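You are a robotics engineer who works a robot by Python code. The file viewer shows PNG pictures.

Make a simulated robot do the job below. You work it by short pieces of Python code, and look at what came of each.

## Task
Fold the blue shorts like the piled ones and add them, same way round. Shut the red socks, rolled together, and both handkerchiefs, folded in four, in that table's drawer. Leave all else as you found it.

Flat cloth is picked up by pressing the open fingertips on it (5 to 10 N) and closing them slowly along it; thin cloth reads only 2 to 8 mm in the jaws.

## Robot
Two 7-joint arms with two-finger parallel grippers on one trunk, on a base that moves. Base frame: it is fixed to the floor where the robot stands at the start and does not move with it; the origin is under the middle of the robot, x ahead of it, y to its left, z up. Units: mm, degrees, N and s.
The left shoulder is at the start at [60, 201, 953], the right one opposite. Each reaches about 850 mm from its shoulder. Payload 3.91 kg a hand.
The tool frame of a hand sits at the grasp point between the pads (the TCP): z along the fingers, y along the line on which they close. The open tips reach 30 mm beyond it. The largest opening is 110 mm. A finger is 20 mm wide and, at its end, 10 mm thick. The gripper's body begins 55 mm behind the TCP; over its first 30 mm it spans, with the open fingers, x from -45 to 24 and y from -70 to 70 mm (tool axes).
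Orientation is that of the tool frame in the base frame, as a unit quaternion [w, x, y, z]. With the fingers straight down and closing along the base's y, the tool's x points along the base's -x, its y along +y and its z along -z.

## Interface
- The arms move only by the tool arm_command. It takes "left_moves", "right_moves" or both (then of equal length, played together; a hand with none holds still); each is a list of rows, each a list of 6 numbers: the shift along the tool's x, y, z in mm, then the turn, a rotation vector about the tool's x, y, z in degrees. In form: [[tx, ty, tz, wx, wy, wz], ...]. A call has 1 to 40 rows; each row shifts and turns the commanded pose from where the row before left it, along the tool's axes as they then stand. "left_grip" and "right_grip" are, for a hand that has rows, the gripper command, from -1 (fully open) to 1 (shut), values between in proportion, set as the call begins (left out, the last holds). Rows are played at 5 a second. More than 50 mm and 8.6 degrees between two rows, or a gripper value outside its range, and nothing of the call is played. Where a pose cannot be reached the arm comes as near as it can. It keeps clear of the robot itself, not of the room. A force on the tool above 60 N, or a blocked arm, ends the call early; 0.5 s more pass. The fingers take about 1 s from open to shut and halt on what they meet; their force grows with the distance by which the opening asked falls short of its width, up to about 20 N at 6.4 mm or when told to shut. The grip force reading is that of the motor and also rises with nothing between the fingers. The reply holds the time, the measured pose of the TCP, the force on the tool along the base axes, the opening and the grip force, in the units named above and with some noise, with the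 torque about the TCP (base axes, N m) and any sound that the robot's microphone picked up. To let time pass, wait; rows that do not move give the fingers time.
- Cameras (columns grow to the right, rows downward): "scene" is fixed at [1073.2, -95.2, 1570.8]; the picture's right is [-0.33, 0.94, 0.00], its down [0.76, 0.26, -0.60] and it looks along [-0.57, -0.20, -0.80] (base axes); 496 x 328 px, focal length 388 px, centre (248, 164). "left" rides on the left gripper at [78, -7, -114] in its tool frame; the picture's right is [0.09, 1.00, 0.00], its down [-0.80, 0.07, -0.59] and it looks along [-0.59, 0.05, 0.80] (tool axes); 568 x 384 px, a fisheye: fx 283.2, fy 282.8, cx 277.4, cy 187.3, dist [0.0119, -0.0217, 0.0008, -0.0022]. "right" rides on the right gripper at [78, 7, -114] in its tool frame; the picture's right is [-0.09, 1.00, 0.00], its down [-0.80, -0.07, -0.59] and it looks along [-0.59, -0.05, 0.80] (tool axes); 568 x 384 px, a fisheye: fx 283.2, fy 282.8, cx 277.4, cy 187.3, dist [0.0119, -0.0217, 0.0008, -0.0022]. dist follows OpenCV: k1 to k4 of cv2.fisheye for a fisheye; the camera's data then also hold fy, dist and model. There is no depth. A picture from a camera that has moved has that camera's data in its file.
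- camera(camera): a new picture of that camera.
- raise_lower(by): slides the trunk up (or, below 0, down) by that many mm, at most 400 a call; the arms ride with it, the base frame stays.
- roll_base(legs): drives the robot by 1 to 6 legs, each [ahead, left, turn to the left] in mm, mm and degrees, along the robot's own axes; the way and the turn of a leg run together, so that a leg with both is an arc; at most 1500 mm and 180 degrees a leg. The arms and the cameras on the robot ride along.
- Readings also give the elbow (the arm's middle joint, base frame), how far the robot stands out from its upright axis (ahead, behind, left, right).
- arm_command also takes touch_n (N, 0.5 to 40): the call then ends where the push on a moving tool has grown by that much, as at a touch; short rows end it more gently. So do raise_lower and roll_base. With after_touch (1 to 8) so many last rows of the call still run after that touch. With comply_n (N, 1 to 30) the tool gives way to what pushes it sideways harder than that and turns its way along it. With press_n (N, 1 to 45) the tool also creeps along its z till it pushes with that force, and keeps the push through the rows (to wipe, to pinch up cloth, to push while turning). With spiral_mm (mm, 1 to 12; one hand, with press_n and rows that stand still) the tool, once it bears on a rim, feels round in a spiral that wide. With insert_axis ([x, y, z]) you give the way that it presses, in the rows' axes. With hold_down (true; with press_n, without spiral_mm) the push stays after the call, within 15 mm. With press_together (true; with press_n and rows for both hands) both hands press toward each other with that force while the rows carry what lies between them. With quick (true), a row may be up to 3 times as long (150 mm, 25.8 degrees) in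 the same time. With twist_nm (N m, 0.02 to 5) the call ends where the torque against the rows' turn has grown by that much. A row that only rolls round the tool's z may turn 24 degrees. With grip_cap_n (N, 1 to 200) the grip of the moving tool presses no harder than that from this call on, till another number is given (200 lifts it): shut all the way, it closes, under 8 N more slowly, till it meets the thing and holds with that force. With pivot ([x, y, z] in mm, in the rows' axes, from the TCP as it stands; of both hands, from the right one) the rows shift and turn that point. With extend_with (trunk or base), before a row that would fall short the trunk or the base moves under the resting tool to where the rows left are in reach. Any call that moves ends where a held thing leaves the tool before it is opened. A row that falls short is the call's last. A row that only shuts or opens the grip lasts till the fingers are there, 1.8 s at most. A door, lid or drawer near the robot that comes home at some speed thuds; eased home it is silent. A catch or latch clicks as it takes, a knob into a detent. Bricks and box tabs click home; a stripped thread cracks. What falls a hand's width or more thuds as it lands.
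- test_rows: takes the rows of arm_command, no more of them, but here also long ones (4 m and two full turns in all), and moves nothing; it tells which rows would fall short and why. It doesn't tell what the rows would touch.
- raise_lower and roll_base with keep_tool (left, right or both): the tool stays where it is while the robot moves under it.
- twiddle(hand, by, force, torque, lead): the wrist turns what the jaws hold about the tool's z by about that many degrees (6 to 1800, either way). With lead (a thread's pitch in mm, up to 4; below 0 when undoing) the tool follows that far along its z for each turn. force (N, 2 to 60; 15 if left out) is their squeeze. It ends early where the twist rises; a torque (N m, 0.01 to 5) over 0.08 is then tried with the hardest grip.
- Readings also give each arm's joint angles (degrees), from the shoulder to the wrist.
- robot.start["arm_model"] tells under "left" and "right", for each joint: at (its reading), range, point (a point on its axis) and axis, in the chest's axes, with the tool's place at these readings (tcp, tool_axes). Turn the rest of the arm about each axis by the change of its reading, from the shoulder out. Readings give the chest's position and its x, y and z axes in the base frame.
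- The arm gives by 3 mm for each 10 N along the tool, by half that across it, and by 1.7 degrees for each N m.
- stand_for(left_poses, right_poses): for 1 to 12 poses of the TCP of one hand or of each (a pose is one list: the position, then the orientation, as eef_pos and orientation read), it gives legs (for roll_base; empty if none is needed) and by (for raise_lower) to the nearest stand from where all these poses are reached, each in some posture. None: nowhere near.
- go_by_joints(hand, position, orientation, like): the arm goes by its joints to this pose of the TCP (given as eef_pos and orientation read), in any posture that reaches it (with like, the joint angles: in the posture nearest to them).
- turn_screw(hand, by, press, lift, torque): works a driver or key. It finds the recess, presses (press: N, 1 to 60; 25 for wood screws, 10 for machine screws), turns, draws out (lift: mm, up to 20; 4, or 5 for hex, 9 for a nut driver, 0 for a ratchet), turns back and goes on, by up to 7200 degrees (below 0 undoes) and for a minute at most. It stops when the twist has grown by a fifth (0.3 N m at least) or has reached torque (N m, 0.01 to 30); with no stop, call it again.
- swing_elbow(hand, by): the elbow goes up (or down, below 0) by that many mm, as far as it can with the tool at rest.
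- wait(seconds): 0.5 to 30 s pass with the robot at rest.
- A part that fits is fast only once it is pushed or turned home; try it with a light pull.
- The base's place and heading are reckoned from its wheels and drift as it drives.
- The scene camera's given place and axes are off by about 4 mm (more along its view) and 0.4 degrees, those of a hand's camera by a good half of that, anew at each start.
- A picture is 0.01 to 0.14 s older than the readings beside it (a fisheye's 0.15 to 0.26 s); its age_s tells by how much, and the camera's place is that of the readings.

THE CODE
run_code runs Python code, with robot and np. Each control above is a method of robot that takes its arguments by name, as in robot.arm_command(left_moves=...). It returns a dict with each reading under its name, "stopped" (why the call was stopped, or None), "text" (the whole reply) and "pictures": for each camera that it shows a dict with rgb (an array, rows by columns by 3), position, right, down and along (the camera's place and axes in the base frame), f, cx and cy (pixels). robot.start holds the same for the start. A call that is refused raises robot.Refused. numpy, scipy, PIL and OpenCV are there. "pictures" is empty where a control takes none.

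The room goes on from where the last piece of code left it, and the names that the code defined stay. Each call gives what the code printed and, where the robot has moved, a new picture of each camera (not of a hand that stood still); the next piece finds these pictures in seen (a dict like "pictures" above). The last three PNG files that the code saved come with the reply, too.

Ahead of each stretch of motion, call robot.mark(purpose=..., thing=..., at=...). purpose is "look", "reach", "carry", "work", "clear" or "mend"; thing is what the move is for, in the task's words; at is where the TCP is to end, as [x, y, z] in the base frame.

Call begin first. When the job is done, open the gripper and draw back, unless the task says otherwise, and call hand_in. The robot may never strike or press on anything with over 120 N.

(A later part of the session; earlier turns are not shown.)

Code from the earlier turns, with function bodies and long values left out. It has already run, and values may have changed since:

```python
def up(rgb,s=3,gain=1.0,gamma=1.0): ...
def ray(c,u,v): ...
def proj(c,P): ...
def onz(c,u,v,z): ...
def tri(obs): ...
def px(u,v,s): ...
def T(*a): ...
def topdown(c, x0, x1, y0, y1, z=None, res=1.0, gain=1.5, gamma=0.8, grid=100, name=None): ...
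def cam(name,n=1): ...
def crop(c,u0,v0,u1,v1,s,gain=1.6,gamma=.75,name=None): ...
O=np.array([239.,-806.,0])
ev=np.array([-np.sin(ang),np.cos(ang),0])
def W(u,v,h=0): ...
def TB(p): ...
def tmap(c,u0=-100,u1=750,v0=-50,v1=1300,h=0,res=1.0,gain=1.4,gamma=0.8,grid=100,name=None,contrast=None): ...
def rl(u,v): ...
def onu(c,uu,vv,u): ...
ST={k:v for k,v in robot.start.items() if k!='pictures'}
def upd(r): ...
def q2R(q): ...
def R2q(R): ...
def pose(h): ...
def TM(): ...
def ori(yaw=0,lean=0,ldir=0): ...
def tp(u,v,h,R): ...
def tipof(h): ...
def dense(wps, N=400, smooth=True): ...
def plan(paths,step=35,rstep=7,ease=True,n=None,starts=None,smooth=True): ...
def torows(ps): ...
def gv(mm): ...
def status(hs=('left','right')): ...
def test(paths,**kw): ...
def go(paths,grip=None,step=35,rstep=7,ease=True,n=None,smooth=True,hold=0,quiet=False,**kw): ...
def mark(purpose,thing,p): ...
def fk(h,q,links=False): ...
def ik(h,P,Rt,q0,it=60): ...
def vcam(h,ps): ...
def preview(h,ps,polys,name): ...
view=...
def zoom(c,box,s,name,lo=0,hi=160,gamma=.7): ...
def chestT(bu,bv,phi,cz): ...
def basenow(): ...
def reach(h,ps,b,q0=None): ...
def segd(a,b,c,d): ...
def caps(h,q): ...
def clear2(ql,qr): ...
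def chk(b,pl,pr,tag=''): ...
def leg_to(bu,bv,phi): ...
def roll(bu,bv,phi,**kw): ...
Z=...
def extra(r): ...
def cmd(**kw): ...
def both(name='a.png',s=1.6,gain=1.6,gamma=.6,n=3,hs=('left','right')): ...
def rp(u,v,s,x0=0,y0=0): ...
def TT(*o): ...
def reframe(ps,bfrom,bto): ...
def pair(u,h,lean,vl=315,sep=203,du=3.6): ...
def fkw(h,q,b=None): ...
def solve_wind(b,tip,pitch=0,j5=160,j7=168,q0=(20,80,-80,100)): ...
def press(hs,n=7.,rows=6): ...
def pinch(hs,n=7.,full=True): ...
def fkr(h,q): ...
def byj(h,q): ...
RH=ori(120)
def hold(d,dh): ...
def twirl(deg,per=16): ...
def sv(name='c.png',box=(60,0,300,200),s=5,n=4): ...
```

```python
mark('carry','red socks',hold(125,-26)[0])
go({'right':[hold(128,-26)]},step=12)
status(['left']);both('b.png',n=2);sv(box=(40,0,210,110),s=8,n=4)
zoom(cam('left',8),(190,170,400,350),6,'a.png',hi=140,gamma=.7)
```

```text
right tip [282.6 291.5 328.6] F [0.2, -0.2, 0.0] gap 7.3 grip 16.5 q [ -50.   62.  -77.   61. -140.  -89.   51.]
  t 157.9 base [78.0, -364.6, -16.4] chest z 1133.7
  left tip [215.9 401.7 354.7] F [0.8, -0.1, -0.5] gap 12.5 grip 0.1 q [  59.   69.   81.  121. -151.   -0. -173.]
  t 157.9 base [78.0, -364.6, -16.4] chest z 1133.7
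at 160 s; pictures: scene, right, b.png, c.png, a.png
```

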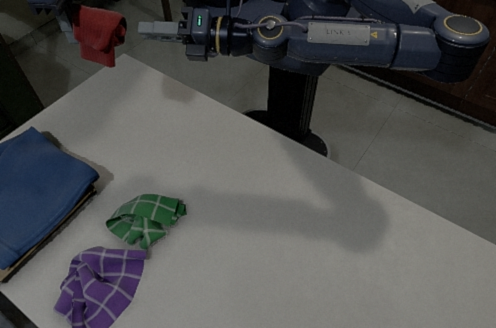

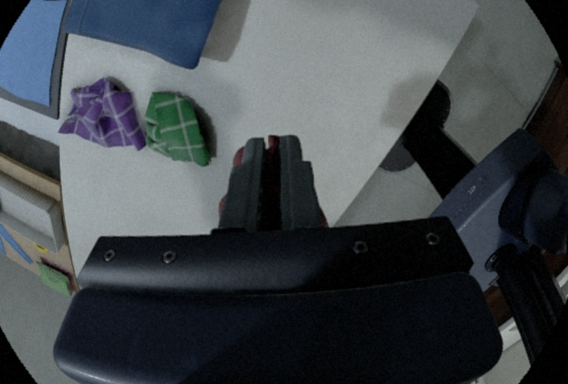

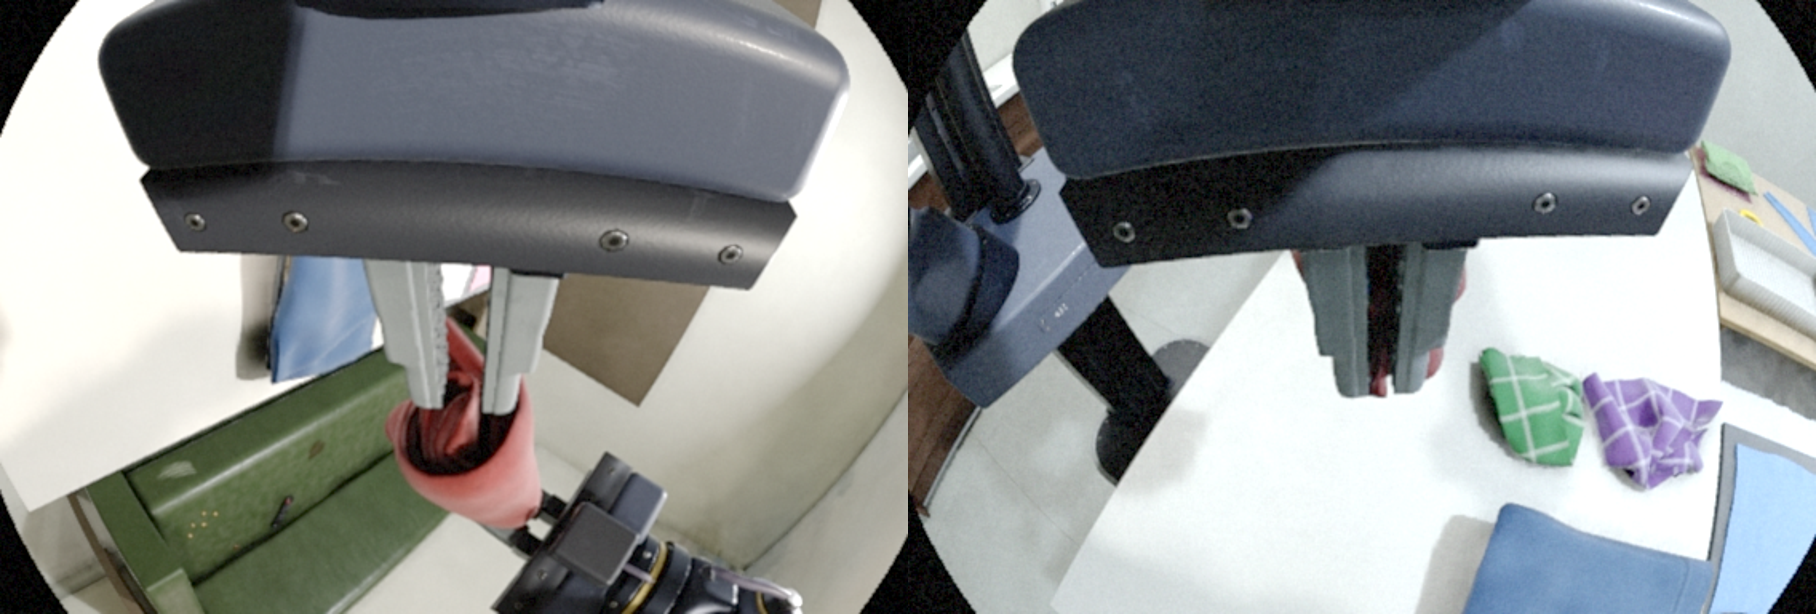

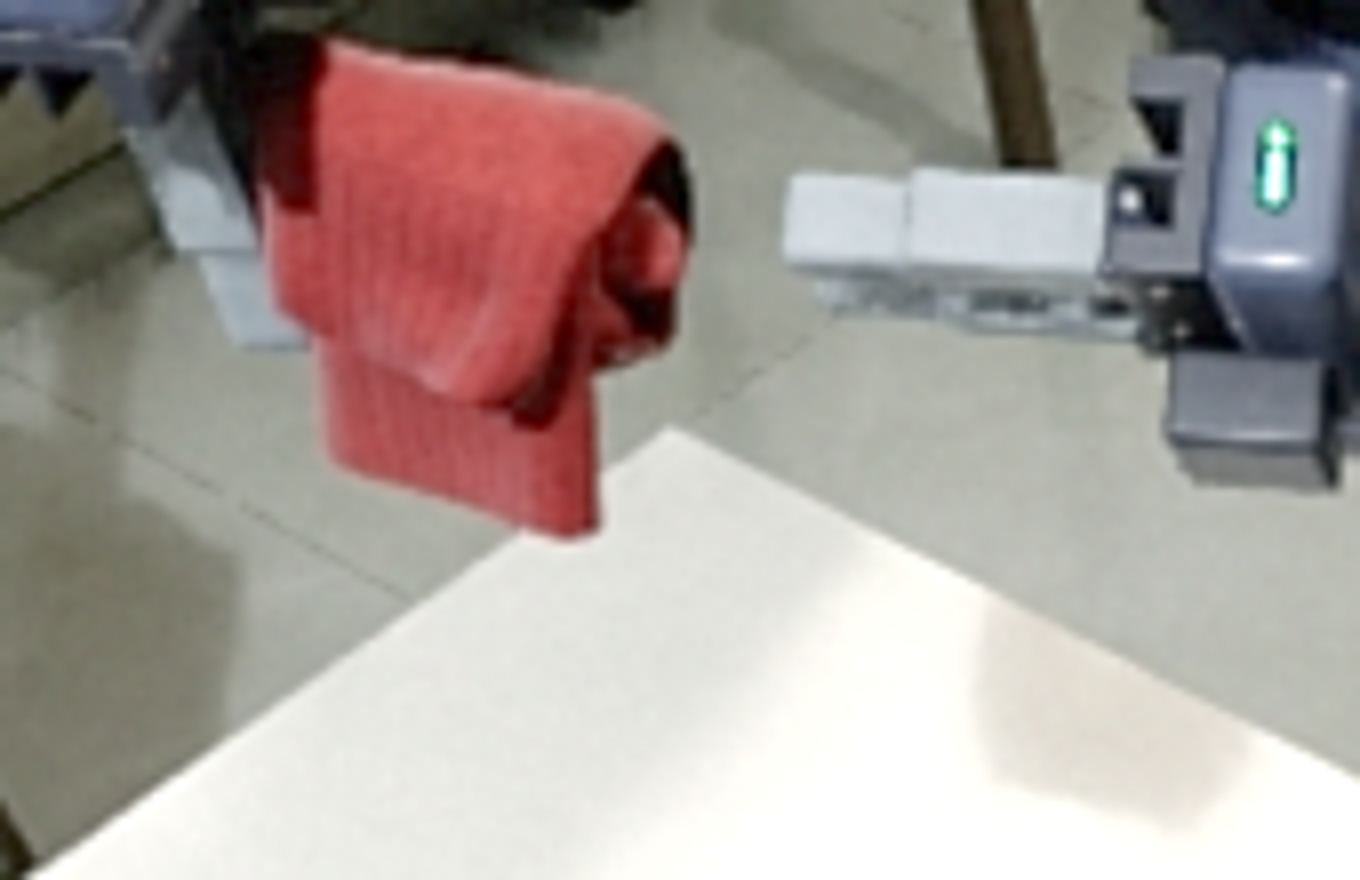

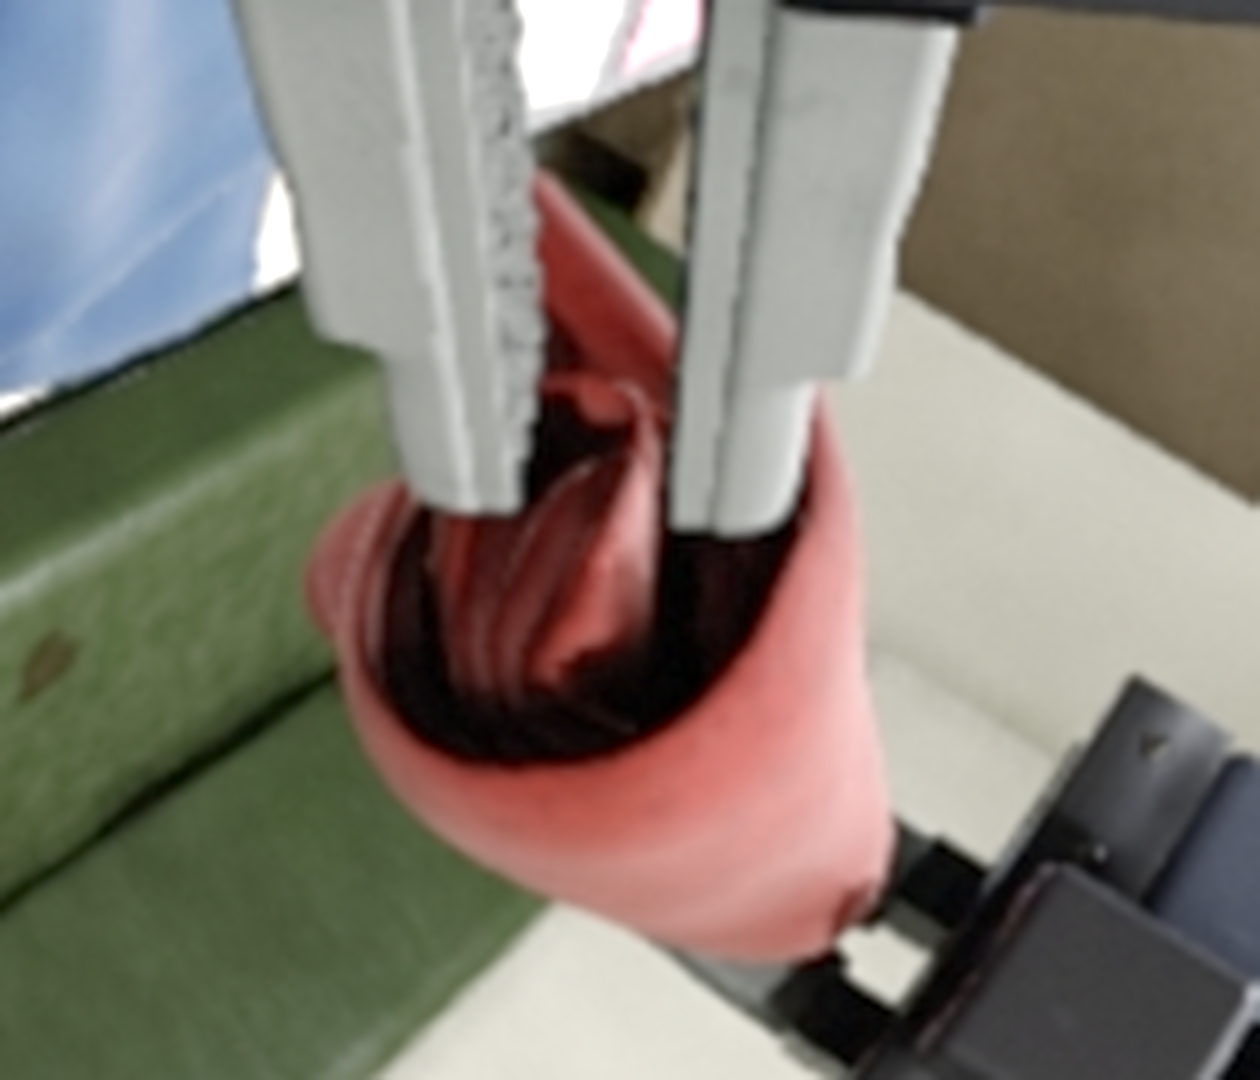

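```python
def plate_clear(h,q):
    best=1e9
    for a,b,r in caps(h,q)[1:]:
        for t in np.linspace(0,1,12):
            p=a+(b-a)*t
            d=np.maximum(np.abs(p-np.array([10,0,-205]))-np.array([170,235,48]),0)
            best=min(best,np.linalg.norm(d)-r)
    return round(best)
for b in [(-720,300,0,1133),(-760,300,0,1133),(-720,200,0,1133)]:
    for yaw in (-90,90):
        q=None
        for u in (-130,-13,-150,-295):
            a=reach('left',tp(u,335,-88,ori(yaw,72)),b,q);q=a[0]
            print(b[:2],yaw,u,a[0].round(),round(a[1],1),'plate',plate_clear('left',q))
```

```text
(-720, 300) -90 -130 [ -10.  104.   -4.   80.   16.  -76. -106.] 0.3 plate 142
(-720, 300) -90 -13 [  -7.  106.   -3.   55.   15.  -54. -113.] 0.5 plate 166
(-720, 300) -90 -150 [ -11.  104.   -4.   83.   17.  -79. -105.] 0.3 plate 127
(-720, 300) -90 -295 [-30. 113.  -8. 100.  35. -96. -86.] 0.9 plate 11
(-720, 300) 90 -130 [ -7. 104.  -1.  80.  13. -76.  71.] 0.3 plate 143
(-720, 300) 90 -13 [ -5. 106.   0.  55.  13. -54.  65.] 0.5 plate 166
(-720, 300) 90 -150 [ -8. 104.  -1.  83.  14. -80.  72.] 0.3 plate 128
(-720, 300) 90 -295 [-29. 113.  -7. 100.  34. -96.  94.] 0.9 plate 11
(-760, 300) -90 -130 [  -9.  104.   -4.   73.   15.  -69. -109.] 0.3 plate 161
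(-760, 300) -90 -13 [  -6.  110.   -3.   42.   16.  -45. -116.] 0.9 plate 154
(-760, 300) -90 -150 [  -9.  103.   -4.   77.   16.  -72. -108.] 0.3 plate 154
(-760, 300) -90 -295 [-23. 109.  -7.  97.  27. -93. -92.] 0.6 plate 45
(-760, 300) 90 -130 [ -6. 104.  -0.  73.  13. -69.  68.] 0.3 plate 162
(-760, 300) 90 -13 [ -4. 110.   0.  42.  14. -45.  62.] 0.9 plate 154
(-760, 300) 90 -150 [ -7. 103.  -0.  77.  13. -73.  69.] 0.3 plate 156
(-760, 300) 90 -295 [-22. 109.  -6.  97.  27. -93.  87.] 0.6 plate 45
(-720, 200) -90 -130 [ -6. 100. -17.  86.  10. -76. -92.] 0.3 plate 144
(-720, 200) -90 -13 [ -1. 101. -14.  62.   6. -55. -99.] 0.3 plate 180
(-720, 200) -90 -150 [ -1.  99. -12.  90.   5. -81. -98.] 0.2 plate 130
(-720, 200) -90 -295 [  37.  107.    8.  107.  -29.  -99. -134.] 0.6 plate 20
(-720, 200) 90 -130 [ 12.  98.   1.  86.  -5. -77.  68.] 0.1 plate 143
(-720, 200) 90 -13 [  9. 100.   2.  62.  -3. -55.  68.] 0.2 plate 174
(-720, 200) 90 -150 [ 12.  98.   0.  90.  -5. -81.  68.] 0.1 plate 129
(-720, 200) 90 -295 [ 45. 108.  11. 107. -36. -94.  38.] 0.6 plate 14
at 160 s; pictures: none, as the robot has not moved
```

```python
mark('reach','drawer',W(-160,335,-70))
roll(-760,300,0);status()
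BS=basenow()
RD=ori(-90,72)
qd=reach('left',tp(-130,335,-80,RD),BS,[-9,104,-4,73,15,-69,-109])[0];print(qd.round())
q0=np.array(ST['left_joint angles']);qr=np.array(ST['right_joint angles'])
pr_,Rr_=pose('right');rollc=pr_-Rr_[:,0]*45
for t in np.linspace(0,1,9):
    q=q0+(qd-q0)*t;P,R=fkw('left',q,BS);c,Rc=chestT(*BS);rc=Rc.T@(rollc-c)
    print(TB(P+R[:,2]*30).round(),round(clear2(q,qr)),plate_clear('left',q),round(min(segd(a,b,rc,rc)-r for a,b,r in caps('left',q))))
sv(box=(100,0,400,160),s=4)
```

```text
leg [-4.824e+02 -8.030e+01  2.000e-01]
base [-7.7010e+02  2.9290e+02  7.0000e-01  1.1338e+03]
  left tip [-271.2  323.6  354.9] F [0.4, 0.0, -0.1] gap 12.5 grip 0.1 q [  59.   69.   81.  121. -151.   -0. -173.]
  right tip [-202.7  215.   329. ] F [0.0, -0.3, -0.2] gap 7.3 grip 15.8 q [ -50.   62.  -77.   61. -140.  -89.   51.]
  t 163.1 base [-419.2, -310.5, -15.4] chest z 1133.8
[  -9.  102.   -4.   72.   15.  -67. -109.]
[-278.  322.  357.] 102 192 76
[-275.  276.  313.] 67 182 59
[-265.  236.  269.] 62 174 85
[-244.  204.  213.] 99 170 118
[-218.  187.  138.] 130 170 150
[-194.  192.   53.] 176 172 205
[-173.  224.  -25.] 235 172 248
[-152.  277.  -74.] 222 170 226
[-130.  335.  -80.] 204 165 191
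at 164 s; pictures: scene, right, left, c.png
```

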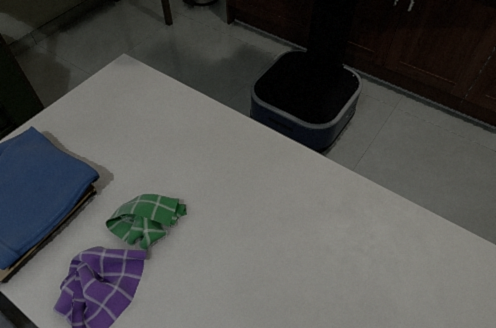

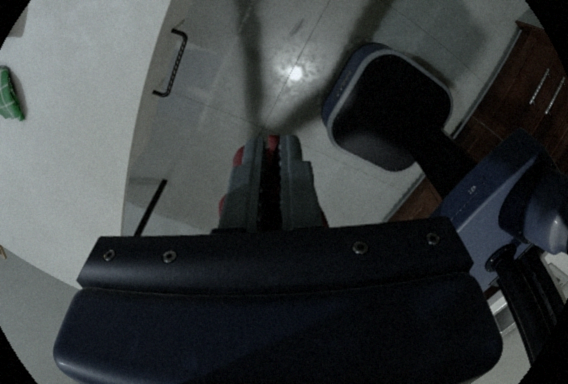

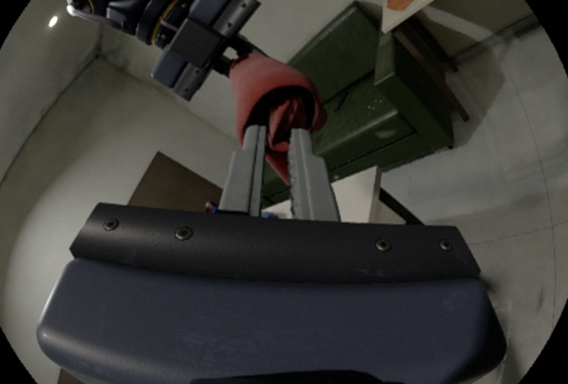

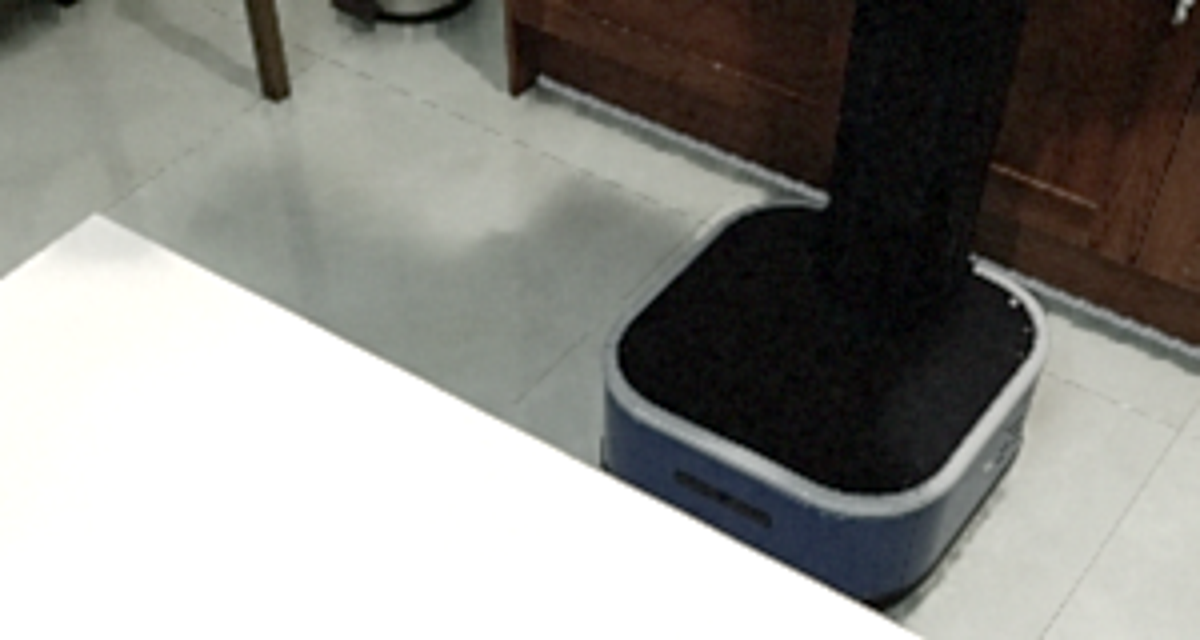

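```python
mark('carry','red socks',W(-195,115,330))
go({'right':[tp(-195,115,300,RH)]},step=25)
mark('reach','drawer',fkr('left',qd)[0])
byj('left',qd)
L2=cam('left',5);R2=cam('right',5)
view(L2,name='a.png');view(R2,name='b.png')
```

```text
right tip [-194.4  115.   299.5] F [0.3, -0.3, -0.2] gap 7.3 grip 15.6 q [ -42.   60.  -77.   67. -142.  -84.   40.]
  t 165.4 base [-419.2, -310.5, -15.4] chest z 1133.7
  left tip [-125.5  336.3  -81.2] F [0.1, -0.1, 0.1] gap 12.5 grip 0.1 q [ -10.  102.   -5.   73.   16.  -66. -107.]
  t 170.3 base [-419.2, -310.5, -15.4] chest z 1133.0
at 171 s; pictures: scene, right, left, a.png, b.png
```

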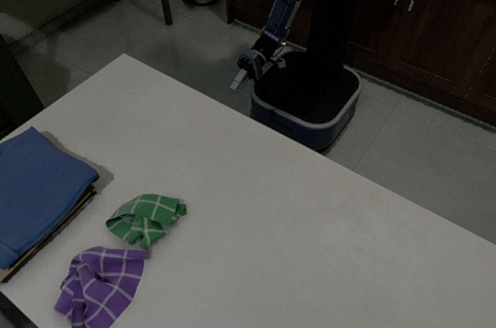

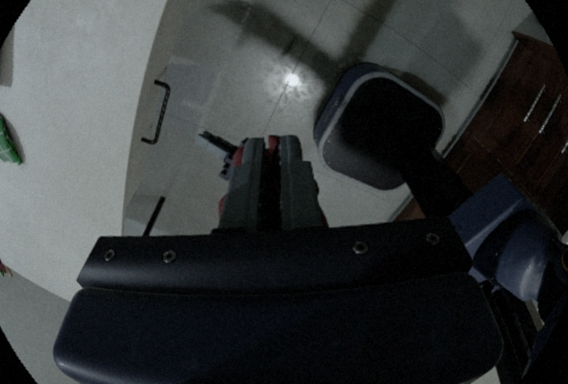

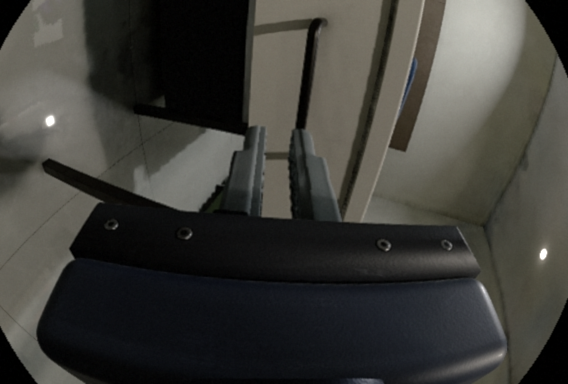

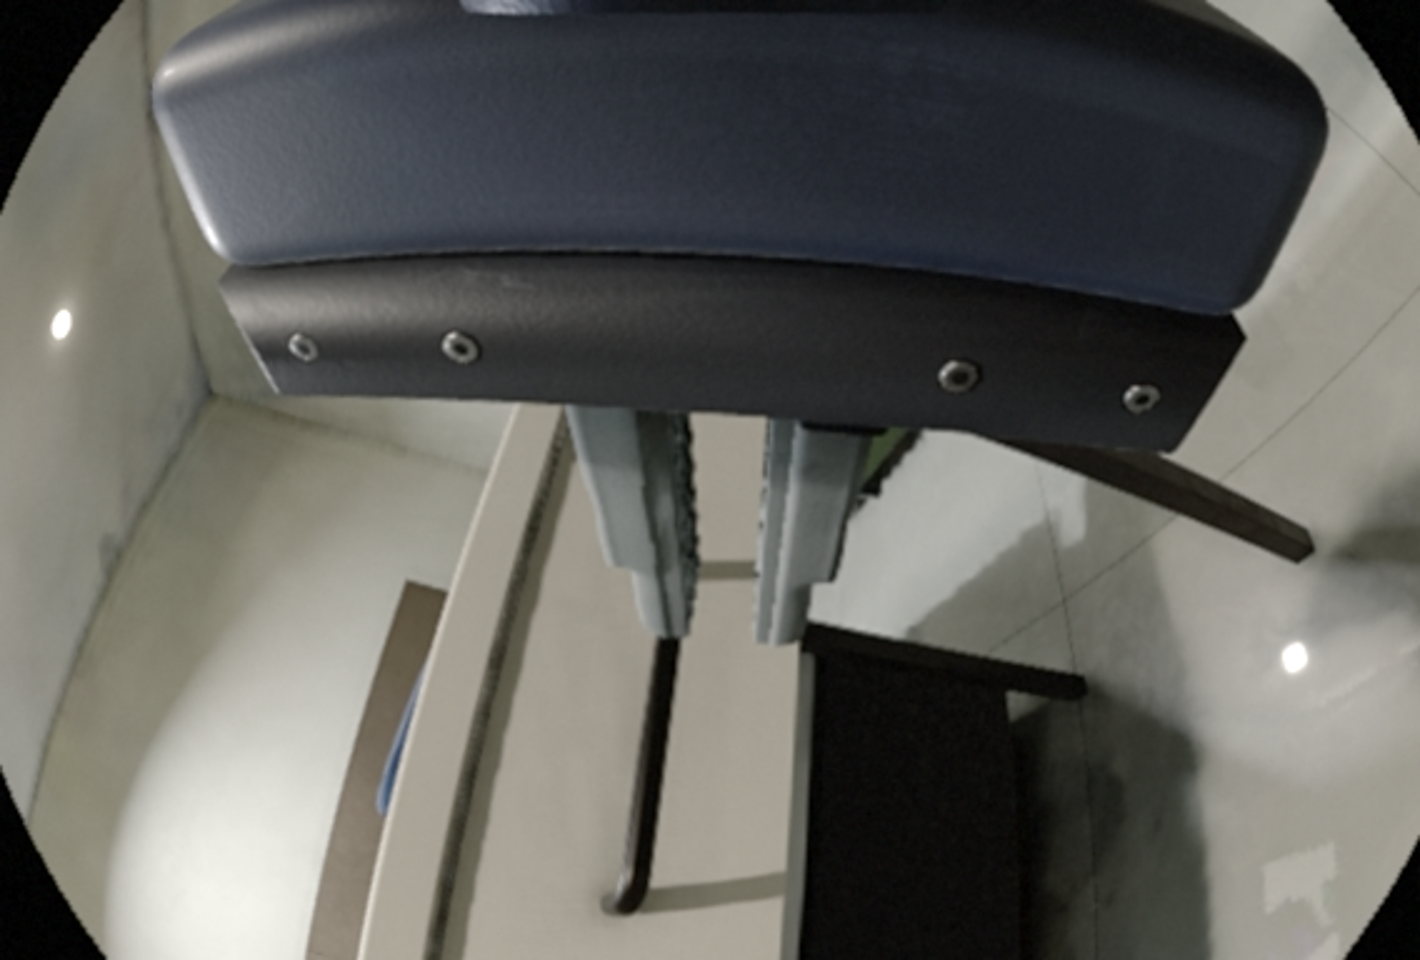

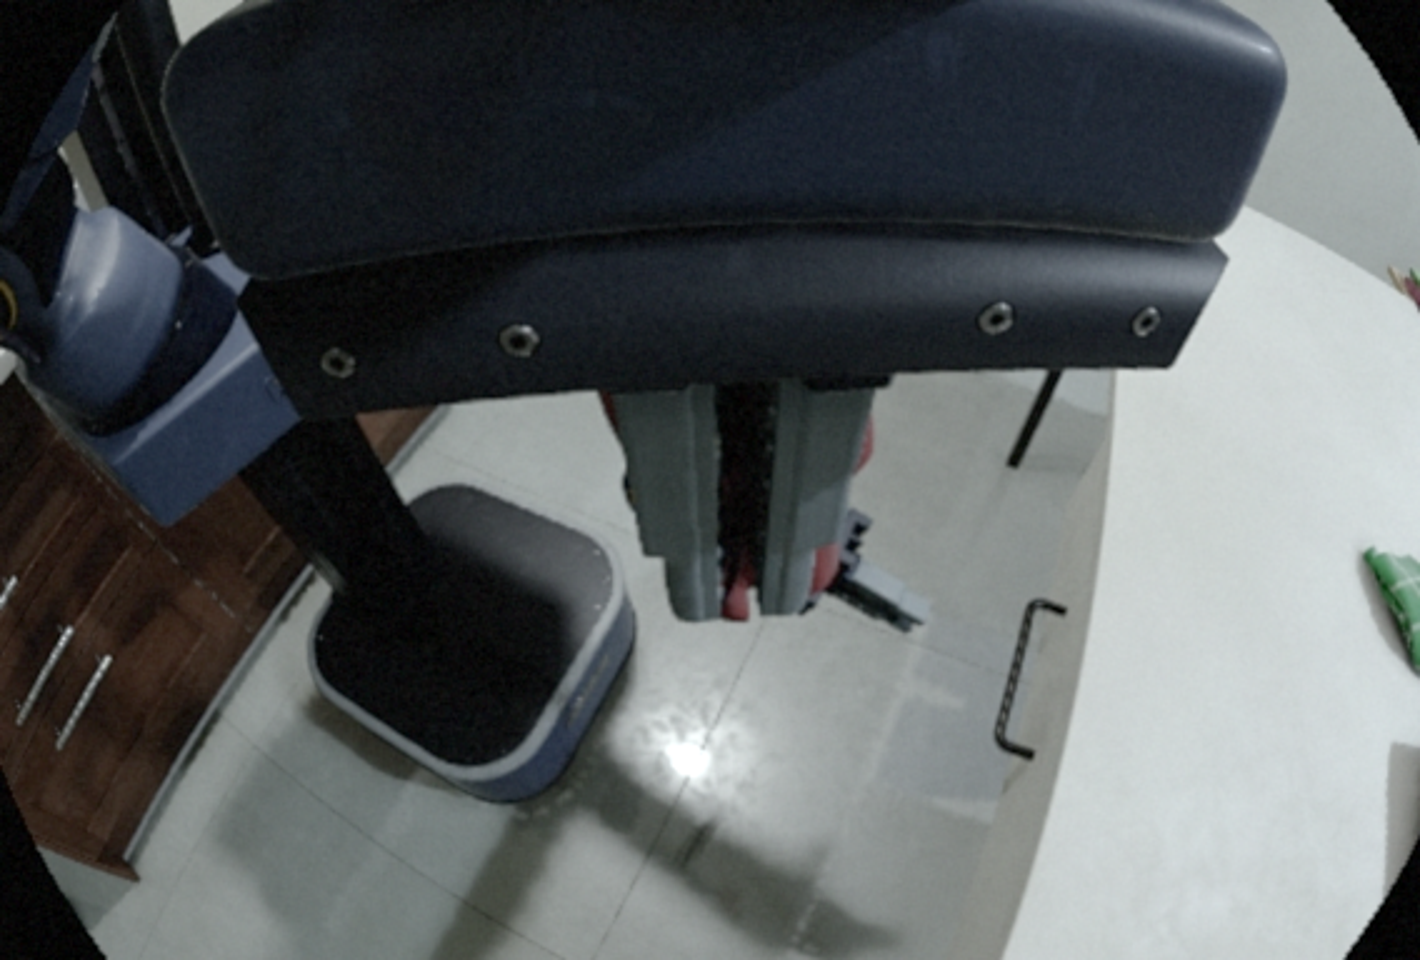

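```python
def plane(c,a,b):
    n=np.cross(ray(c,*a),ray(c,*b));n/=np.linalg.norm(n);return n,n@c['position']
def line2(p1,p2,vs):
    out=[]
    for v in vs:
        A=np.array([p1[0],p2[0],ev]);b=np.array([p1[1],p2[1],ev@O+v]);out.append(TB(np.linalg.solve(A,b)).round(1))
    return out
print(line2(plane(L2,rp(667,645,2.5),rp(640,860,2.5)),plane(R2,rp(1030,620,2.5),rp(1004,725,2.5)),[280,335,390]))
TT((L2,*rp(615,903,2.5)),(R2,*rp(1065,610,2.5)))
print('right foot',onu(R2,*rp(1033,755,2.5),10).round())
print('table edge',line2(plane(L2,rp(517,405,2.5),rp(362,950,2.5)),plane(R2,rp(1116,400,2.5),rp(1005,950,2.5)),[200,335,500]))
print('front top',onu(L2,*rp(490,700,2.5),10).round(),'bottom',onu(L2,*rp(795,760,2.5),10).round())
```

```text
[array([-24.3, 280. , -89. ]), array([-25.1, 335. , -89.5]), array([-25.9, 390. , -89.9])]
[  4.9 405.8 -89.4] [0.7, 0.7]
right foot [ 10. 266. -98.]
table edge [array([  2.7, 200. ,  -4.5]), array([  0.9, 335. ,  -4. ]), array([ -1.3, 500. ,  -3.3])]
front top [ 10. 337. -29.] bottom [  10.  337. -157.]
at 171 s; pictures: none, as the robot has not moved
```

```python
RD=ori(-89.3,72,0.7)
pl=[tp(-62,339,-77.5,RD),tp(-11,340,-94,RD)]
r=test({'left':pl+[tp(-300,336,-94,RD)]},step=25)
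mark('reach','drawer',pl[-1][0])
go({'left':pl},step=22,grip={'left':36})
cmd(left_moves=[Z],left_grip=1);status(['left'])
both(hs=('left',),s=2)
```

```text
every row is in reach
  left tip [-10.9 341.1 -94. ] F [0.1, -0.2, -0.1] gap 35.6 grip 0.1 q [  -7.  112.   -7.   38.   19.  -43. -114.]
  t 172.6 base [-419.2, -310.5, -15.4] chest z 1133.0
  left tip [-11.6 340.5 -94.2] F [-2.1, 1.5, 0.0] gap 9.9 grip 20.3 q [  -7.  112.   -7.   38.   19.  -43. -114.]
  t 174.1 base [-419.2, -310.5, -15.4] chest z 1133.0
at 174 s; pictures: scene, left, a.png
```

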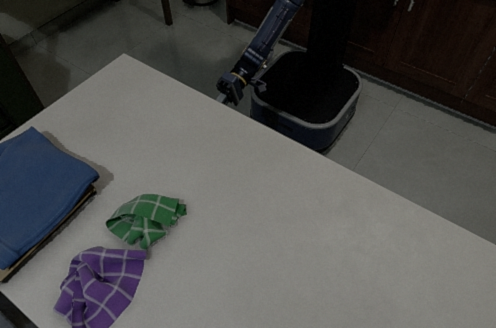

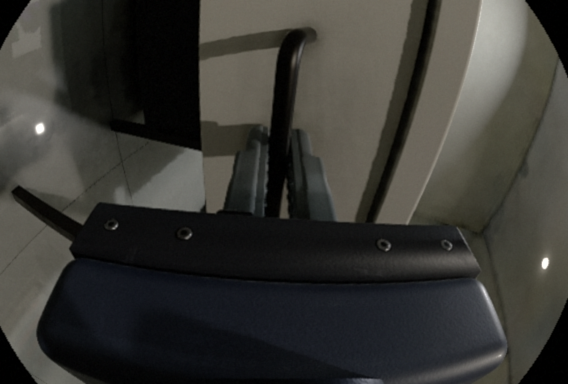

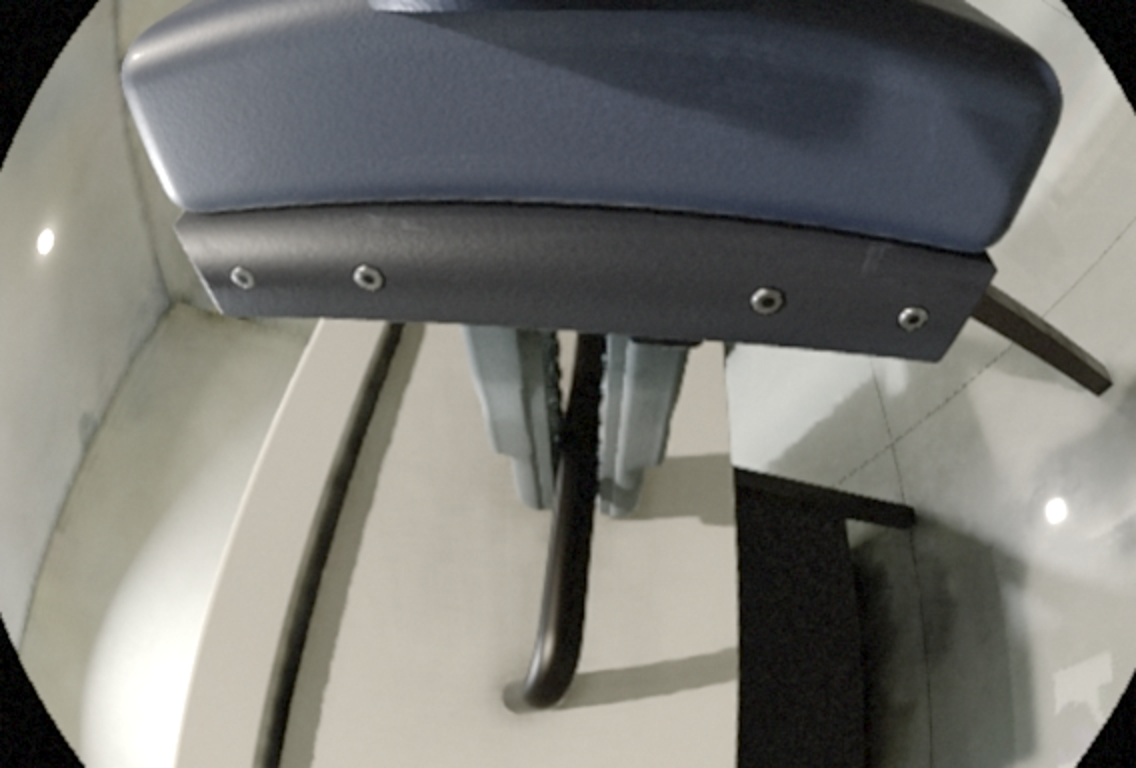

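```python
mark('work','drawer',tp(-300,336,-94,RD)[0])
go({'left':[tp(-190,338.2,-94.2,RD)]},step=18,comply_n=10)
R2=cam('right',3);view(R2,name='a.png',s=2);both('b.png',hs=('left',),s=1.6)
```

```text
left tip [-184.3  338.3  -93.6] F [10.0, -2.8, -1.9] gap 9.9 grip 20.0 q [ -13.  105.   -7.   81.   18.  -77. -102.]
  t 177.3 base [-419.2, -310.5, -15.4] chest z 1133.0
  off by left [ 5.5 -1.5  0.5]
at 178 s; pictures: scene, left, a.png, b.png
```

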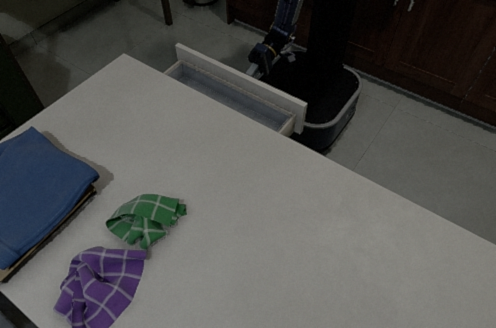

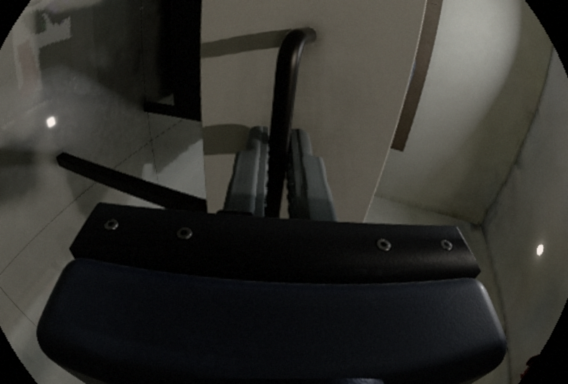

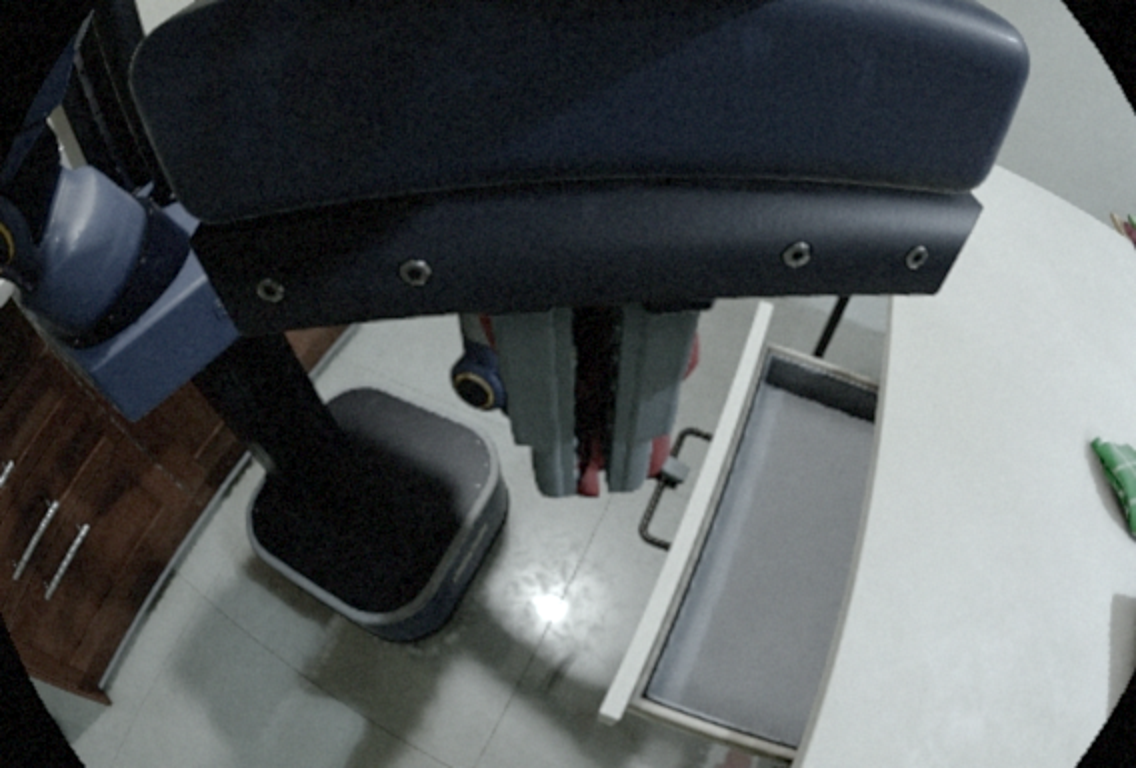

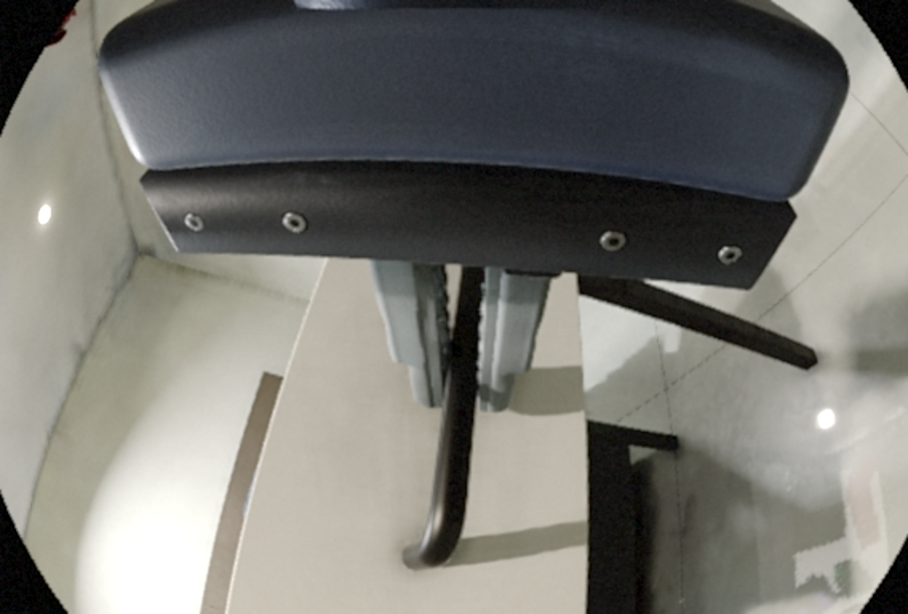

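```python
go({'left':[tp(-300,337,-94,RD)]},step=14,touch_n=12)
R2=cam('right',4);S2=cam('scene',6)
view(R2,name='a.png',s=2);crop(S2,130,10,340,160,6,gain=2.2,gamma=.7,name='b.png')
```

```text
left tip [-295.6  337.1  -89.8] F [15.6, -3.8, 2.8] gap 9.9 grip 19.9 q [-15. 109.  -4.  96.  21. -96. -98.]
  t 185.4 base [-419.1, -310.5, -15.4] chest z 1134.7
  off by left [ 4.1 -1.1  3.9]
at 186 s; pictures: scene, left, a.png, b.png
```

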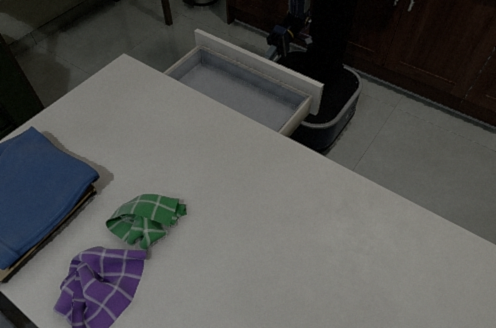

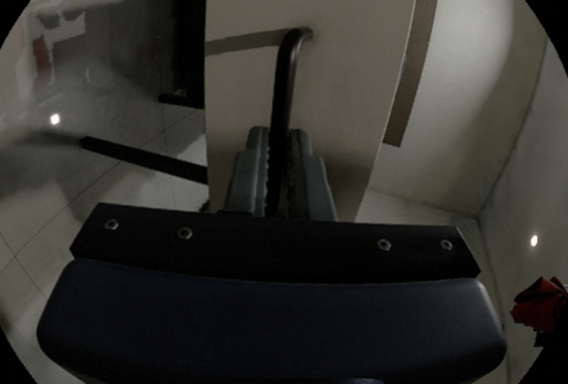

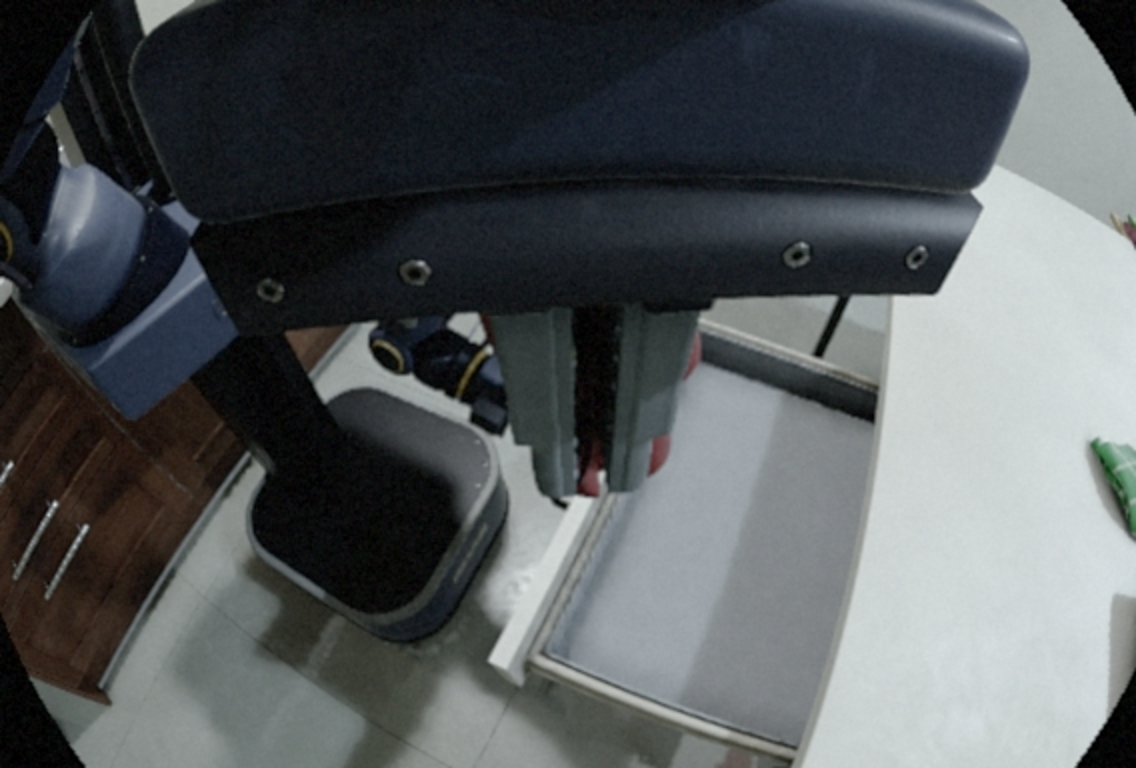

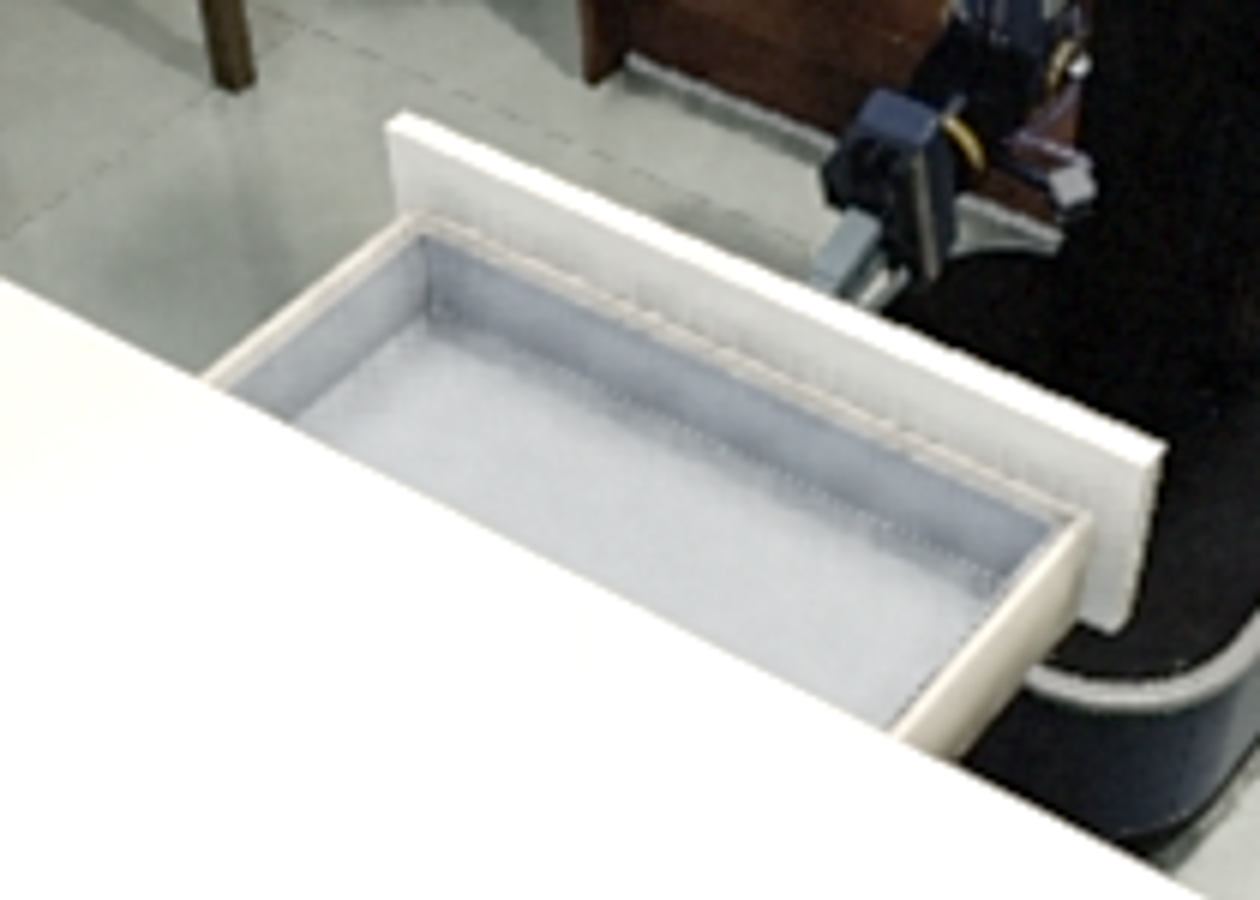

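```python
def sp(u,v,s,x0,y0): 
    a,b=px(u,v,s);return (a+x0,b+y0)
TT((S2,*sp(421,236,6,130,10)),(R2,*rp(546,652,2)))
TT((S2,*sp(404,112,6,130,10)),(R2,*rp(490,659,2)))
for nm,(a,b) in dict(FRtop=(421,236),FRfloor=(430,314),FLtop=(1060,526),panelTL=(1150,462),panelBL=(1115,634)).items():
    print(nm,[onu(S2,*sp(a,b,6,130,10),u).round() for u in (-262,-250)])
tmap(R2,-350,50,30,650,h=-85,res=.6,grid=50,gain=1.6,name='a.png')
tmap(S2,-350,50,30,650,h=-140,res=.6,grid=50,gain=2,name='b.png')
```

```text
[-229.9  113.4  -73.8] [3.1, 3.1]
[-261.3   80.8  -21.1] [3.8, 3.8]
FRtop [array([-262.,   87., -103.]), array([-250.,   98.,  -91.])]
FRfloor [array([-262.,   87., -162.]), array([-250.,   98., -149.])]
FLtop [array([-262.,  534.,  -99.]), array([-250.,  539.,  -87.])]
panelTL [array([-262.,  577.,  -31.]), array([-250.,  582.,  -20.])]
panelBL [array([-262.,  577., -156.]), array([-250.,  582., -143.])]
at 186 s; pictures: a.png, b.png
```

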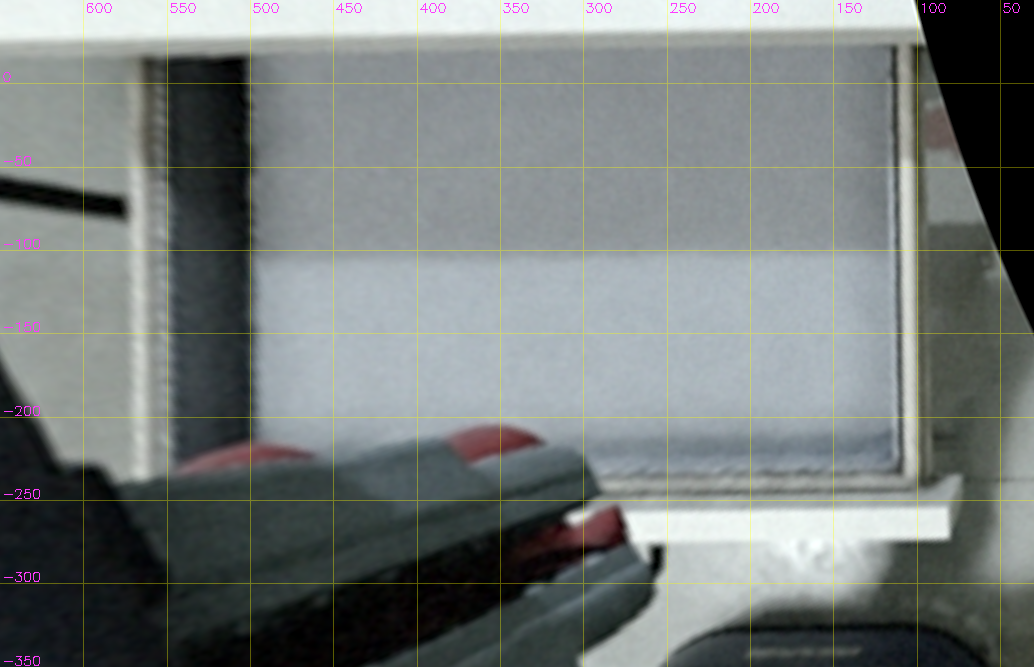

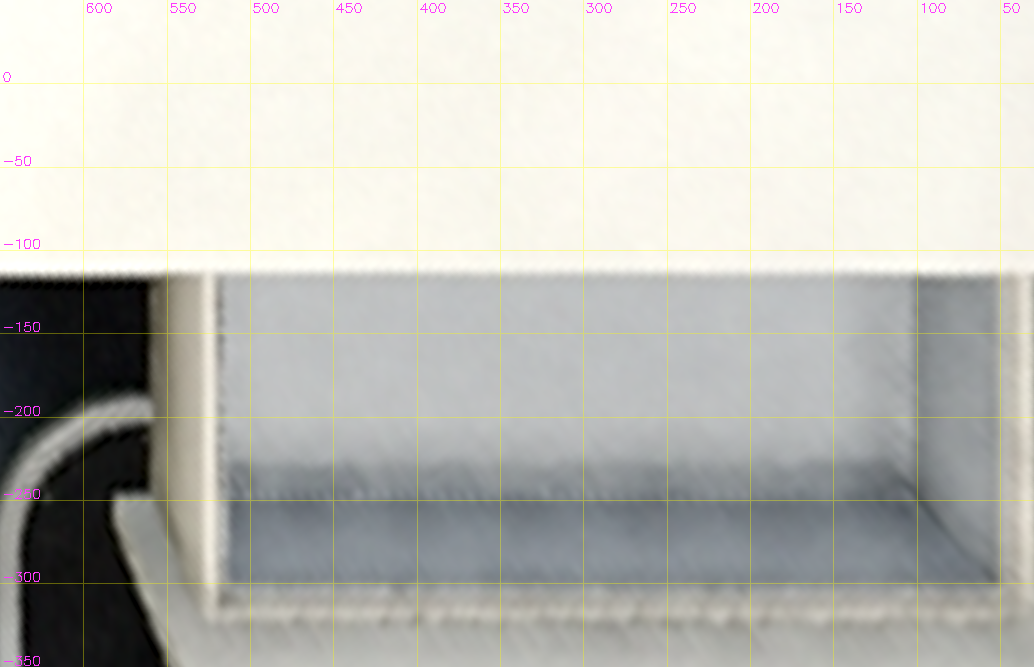

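```python
pl=[tp(-338,337,-76,RD),tp(-350,400,40,ori(-60,50,0)),tp(-300,540,200,ori(0,10,0))]
r=test({'left':pl},step=40,rstep=8)
if 'every row' in r['text']:
    mark('clear','drawer',pl[-1][0])
    cmd(left_moves=[Z],left_grip=gv(36))
    go({'left':pl},step=40,rstep=8)
    mark('carry','red socks',W(-190,140,-95))
    roll(-580,440,0);status()
    R2=cam('right',4);L2=cam('left',4)
    tmap(R2,-350,50,30,650,h=-80,res=.6,grid=50,gain=1.6,name='a.png');both('b.png')
```

```text
left hand would fall short: row 4, 5, 6, 7, 8, 9, 10, 11, 12, 13, 14, 15, 16 (row 4: the arm would meet the robot's body; short by 31.0 mm and 7.0 degrees; another posture of the arm reaches the last pose; with extend_with the robot looks for a place from which the rows are in reach)
at 187 s; pictures: scene
```

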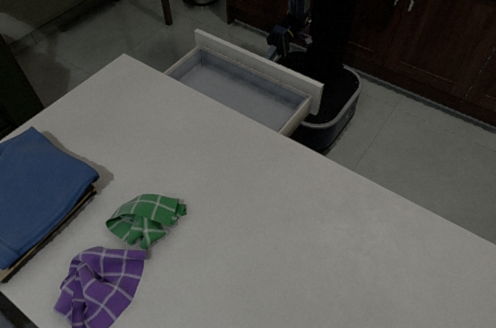

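```python
pl=[tp(-332,337,-82,ori(-89,68,0)),tp(-345,350,-50,ori(-80,42,0)),tp(-330,420,70,ori(-45,20,0)),tp(-300,540,200,ori(0,10,0))]
r=test({'left':pl},step=40,rstep=8)
if 'every row' in r['text']:
    mark('clear','drawer',pl[-1][0])
    cmd(left_moves=[Z],left_grip=gv(36))
    go({'left':pl},step=40,rstep=8)
```

```text
every row is in reach
  left tip [-309.7  538.6  197.8] F [0.2, 0.2, -0.8] gap 35.9 grip 0.1 q [  22.   25.   26.  111.  135.  -46. -149.]
  t 194.1 base [-419.2, -310.5, -15.4] chest z 1135.0
  off by left [-9.8  1.3 -2.2]
at 194 s; pictures: scene, left
```

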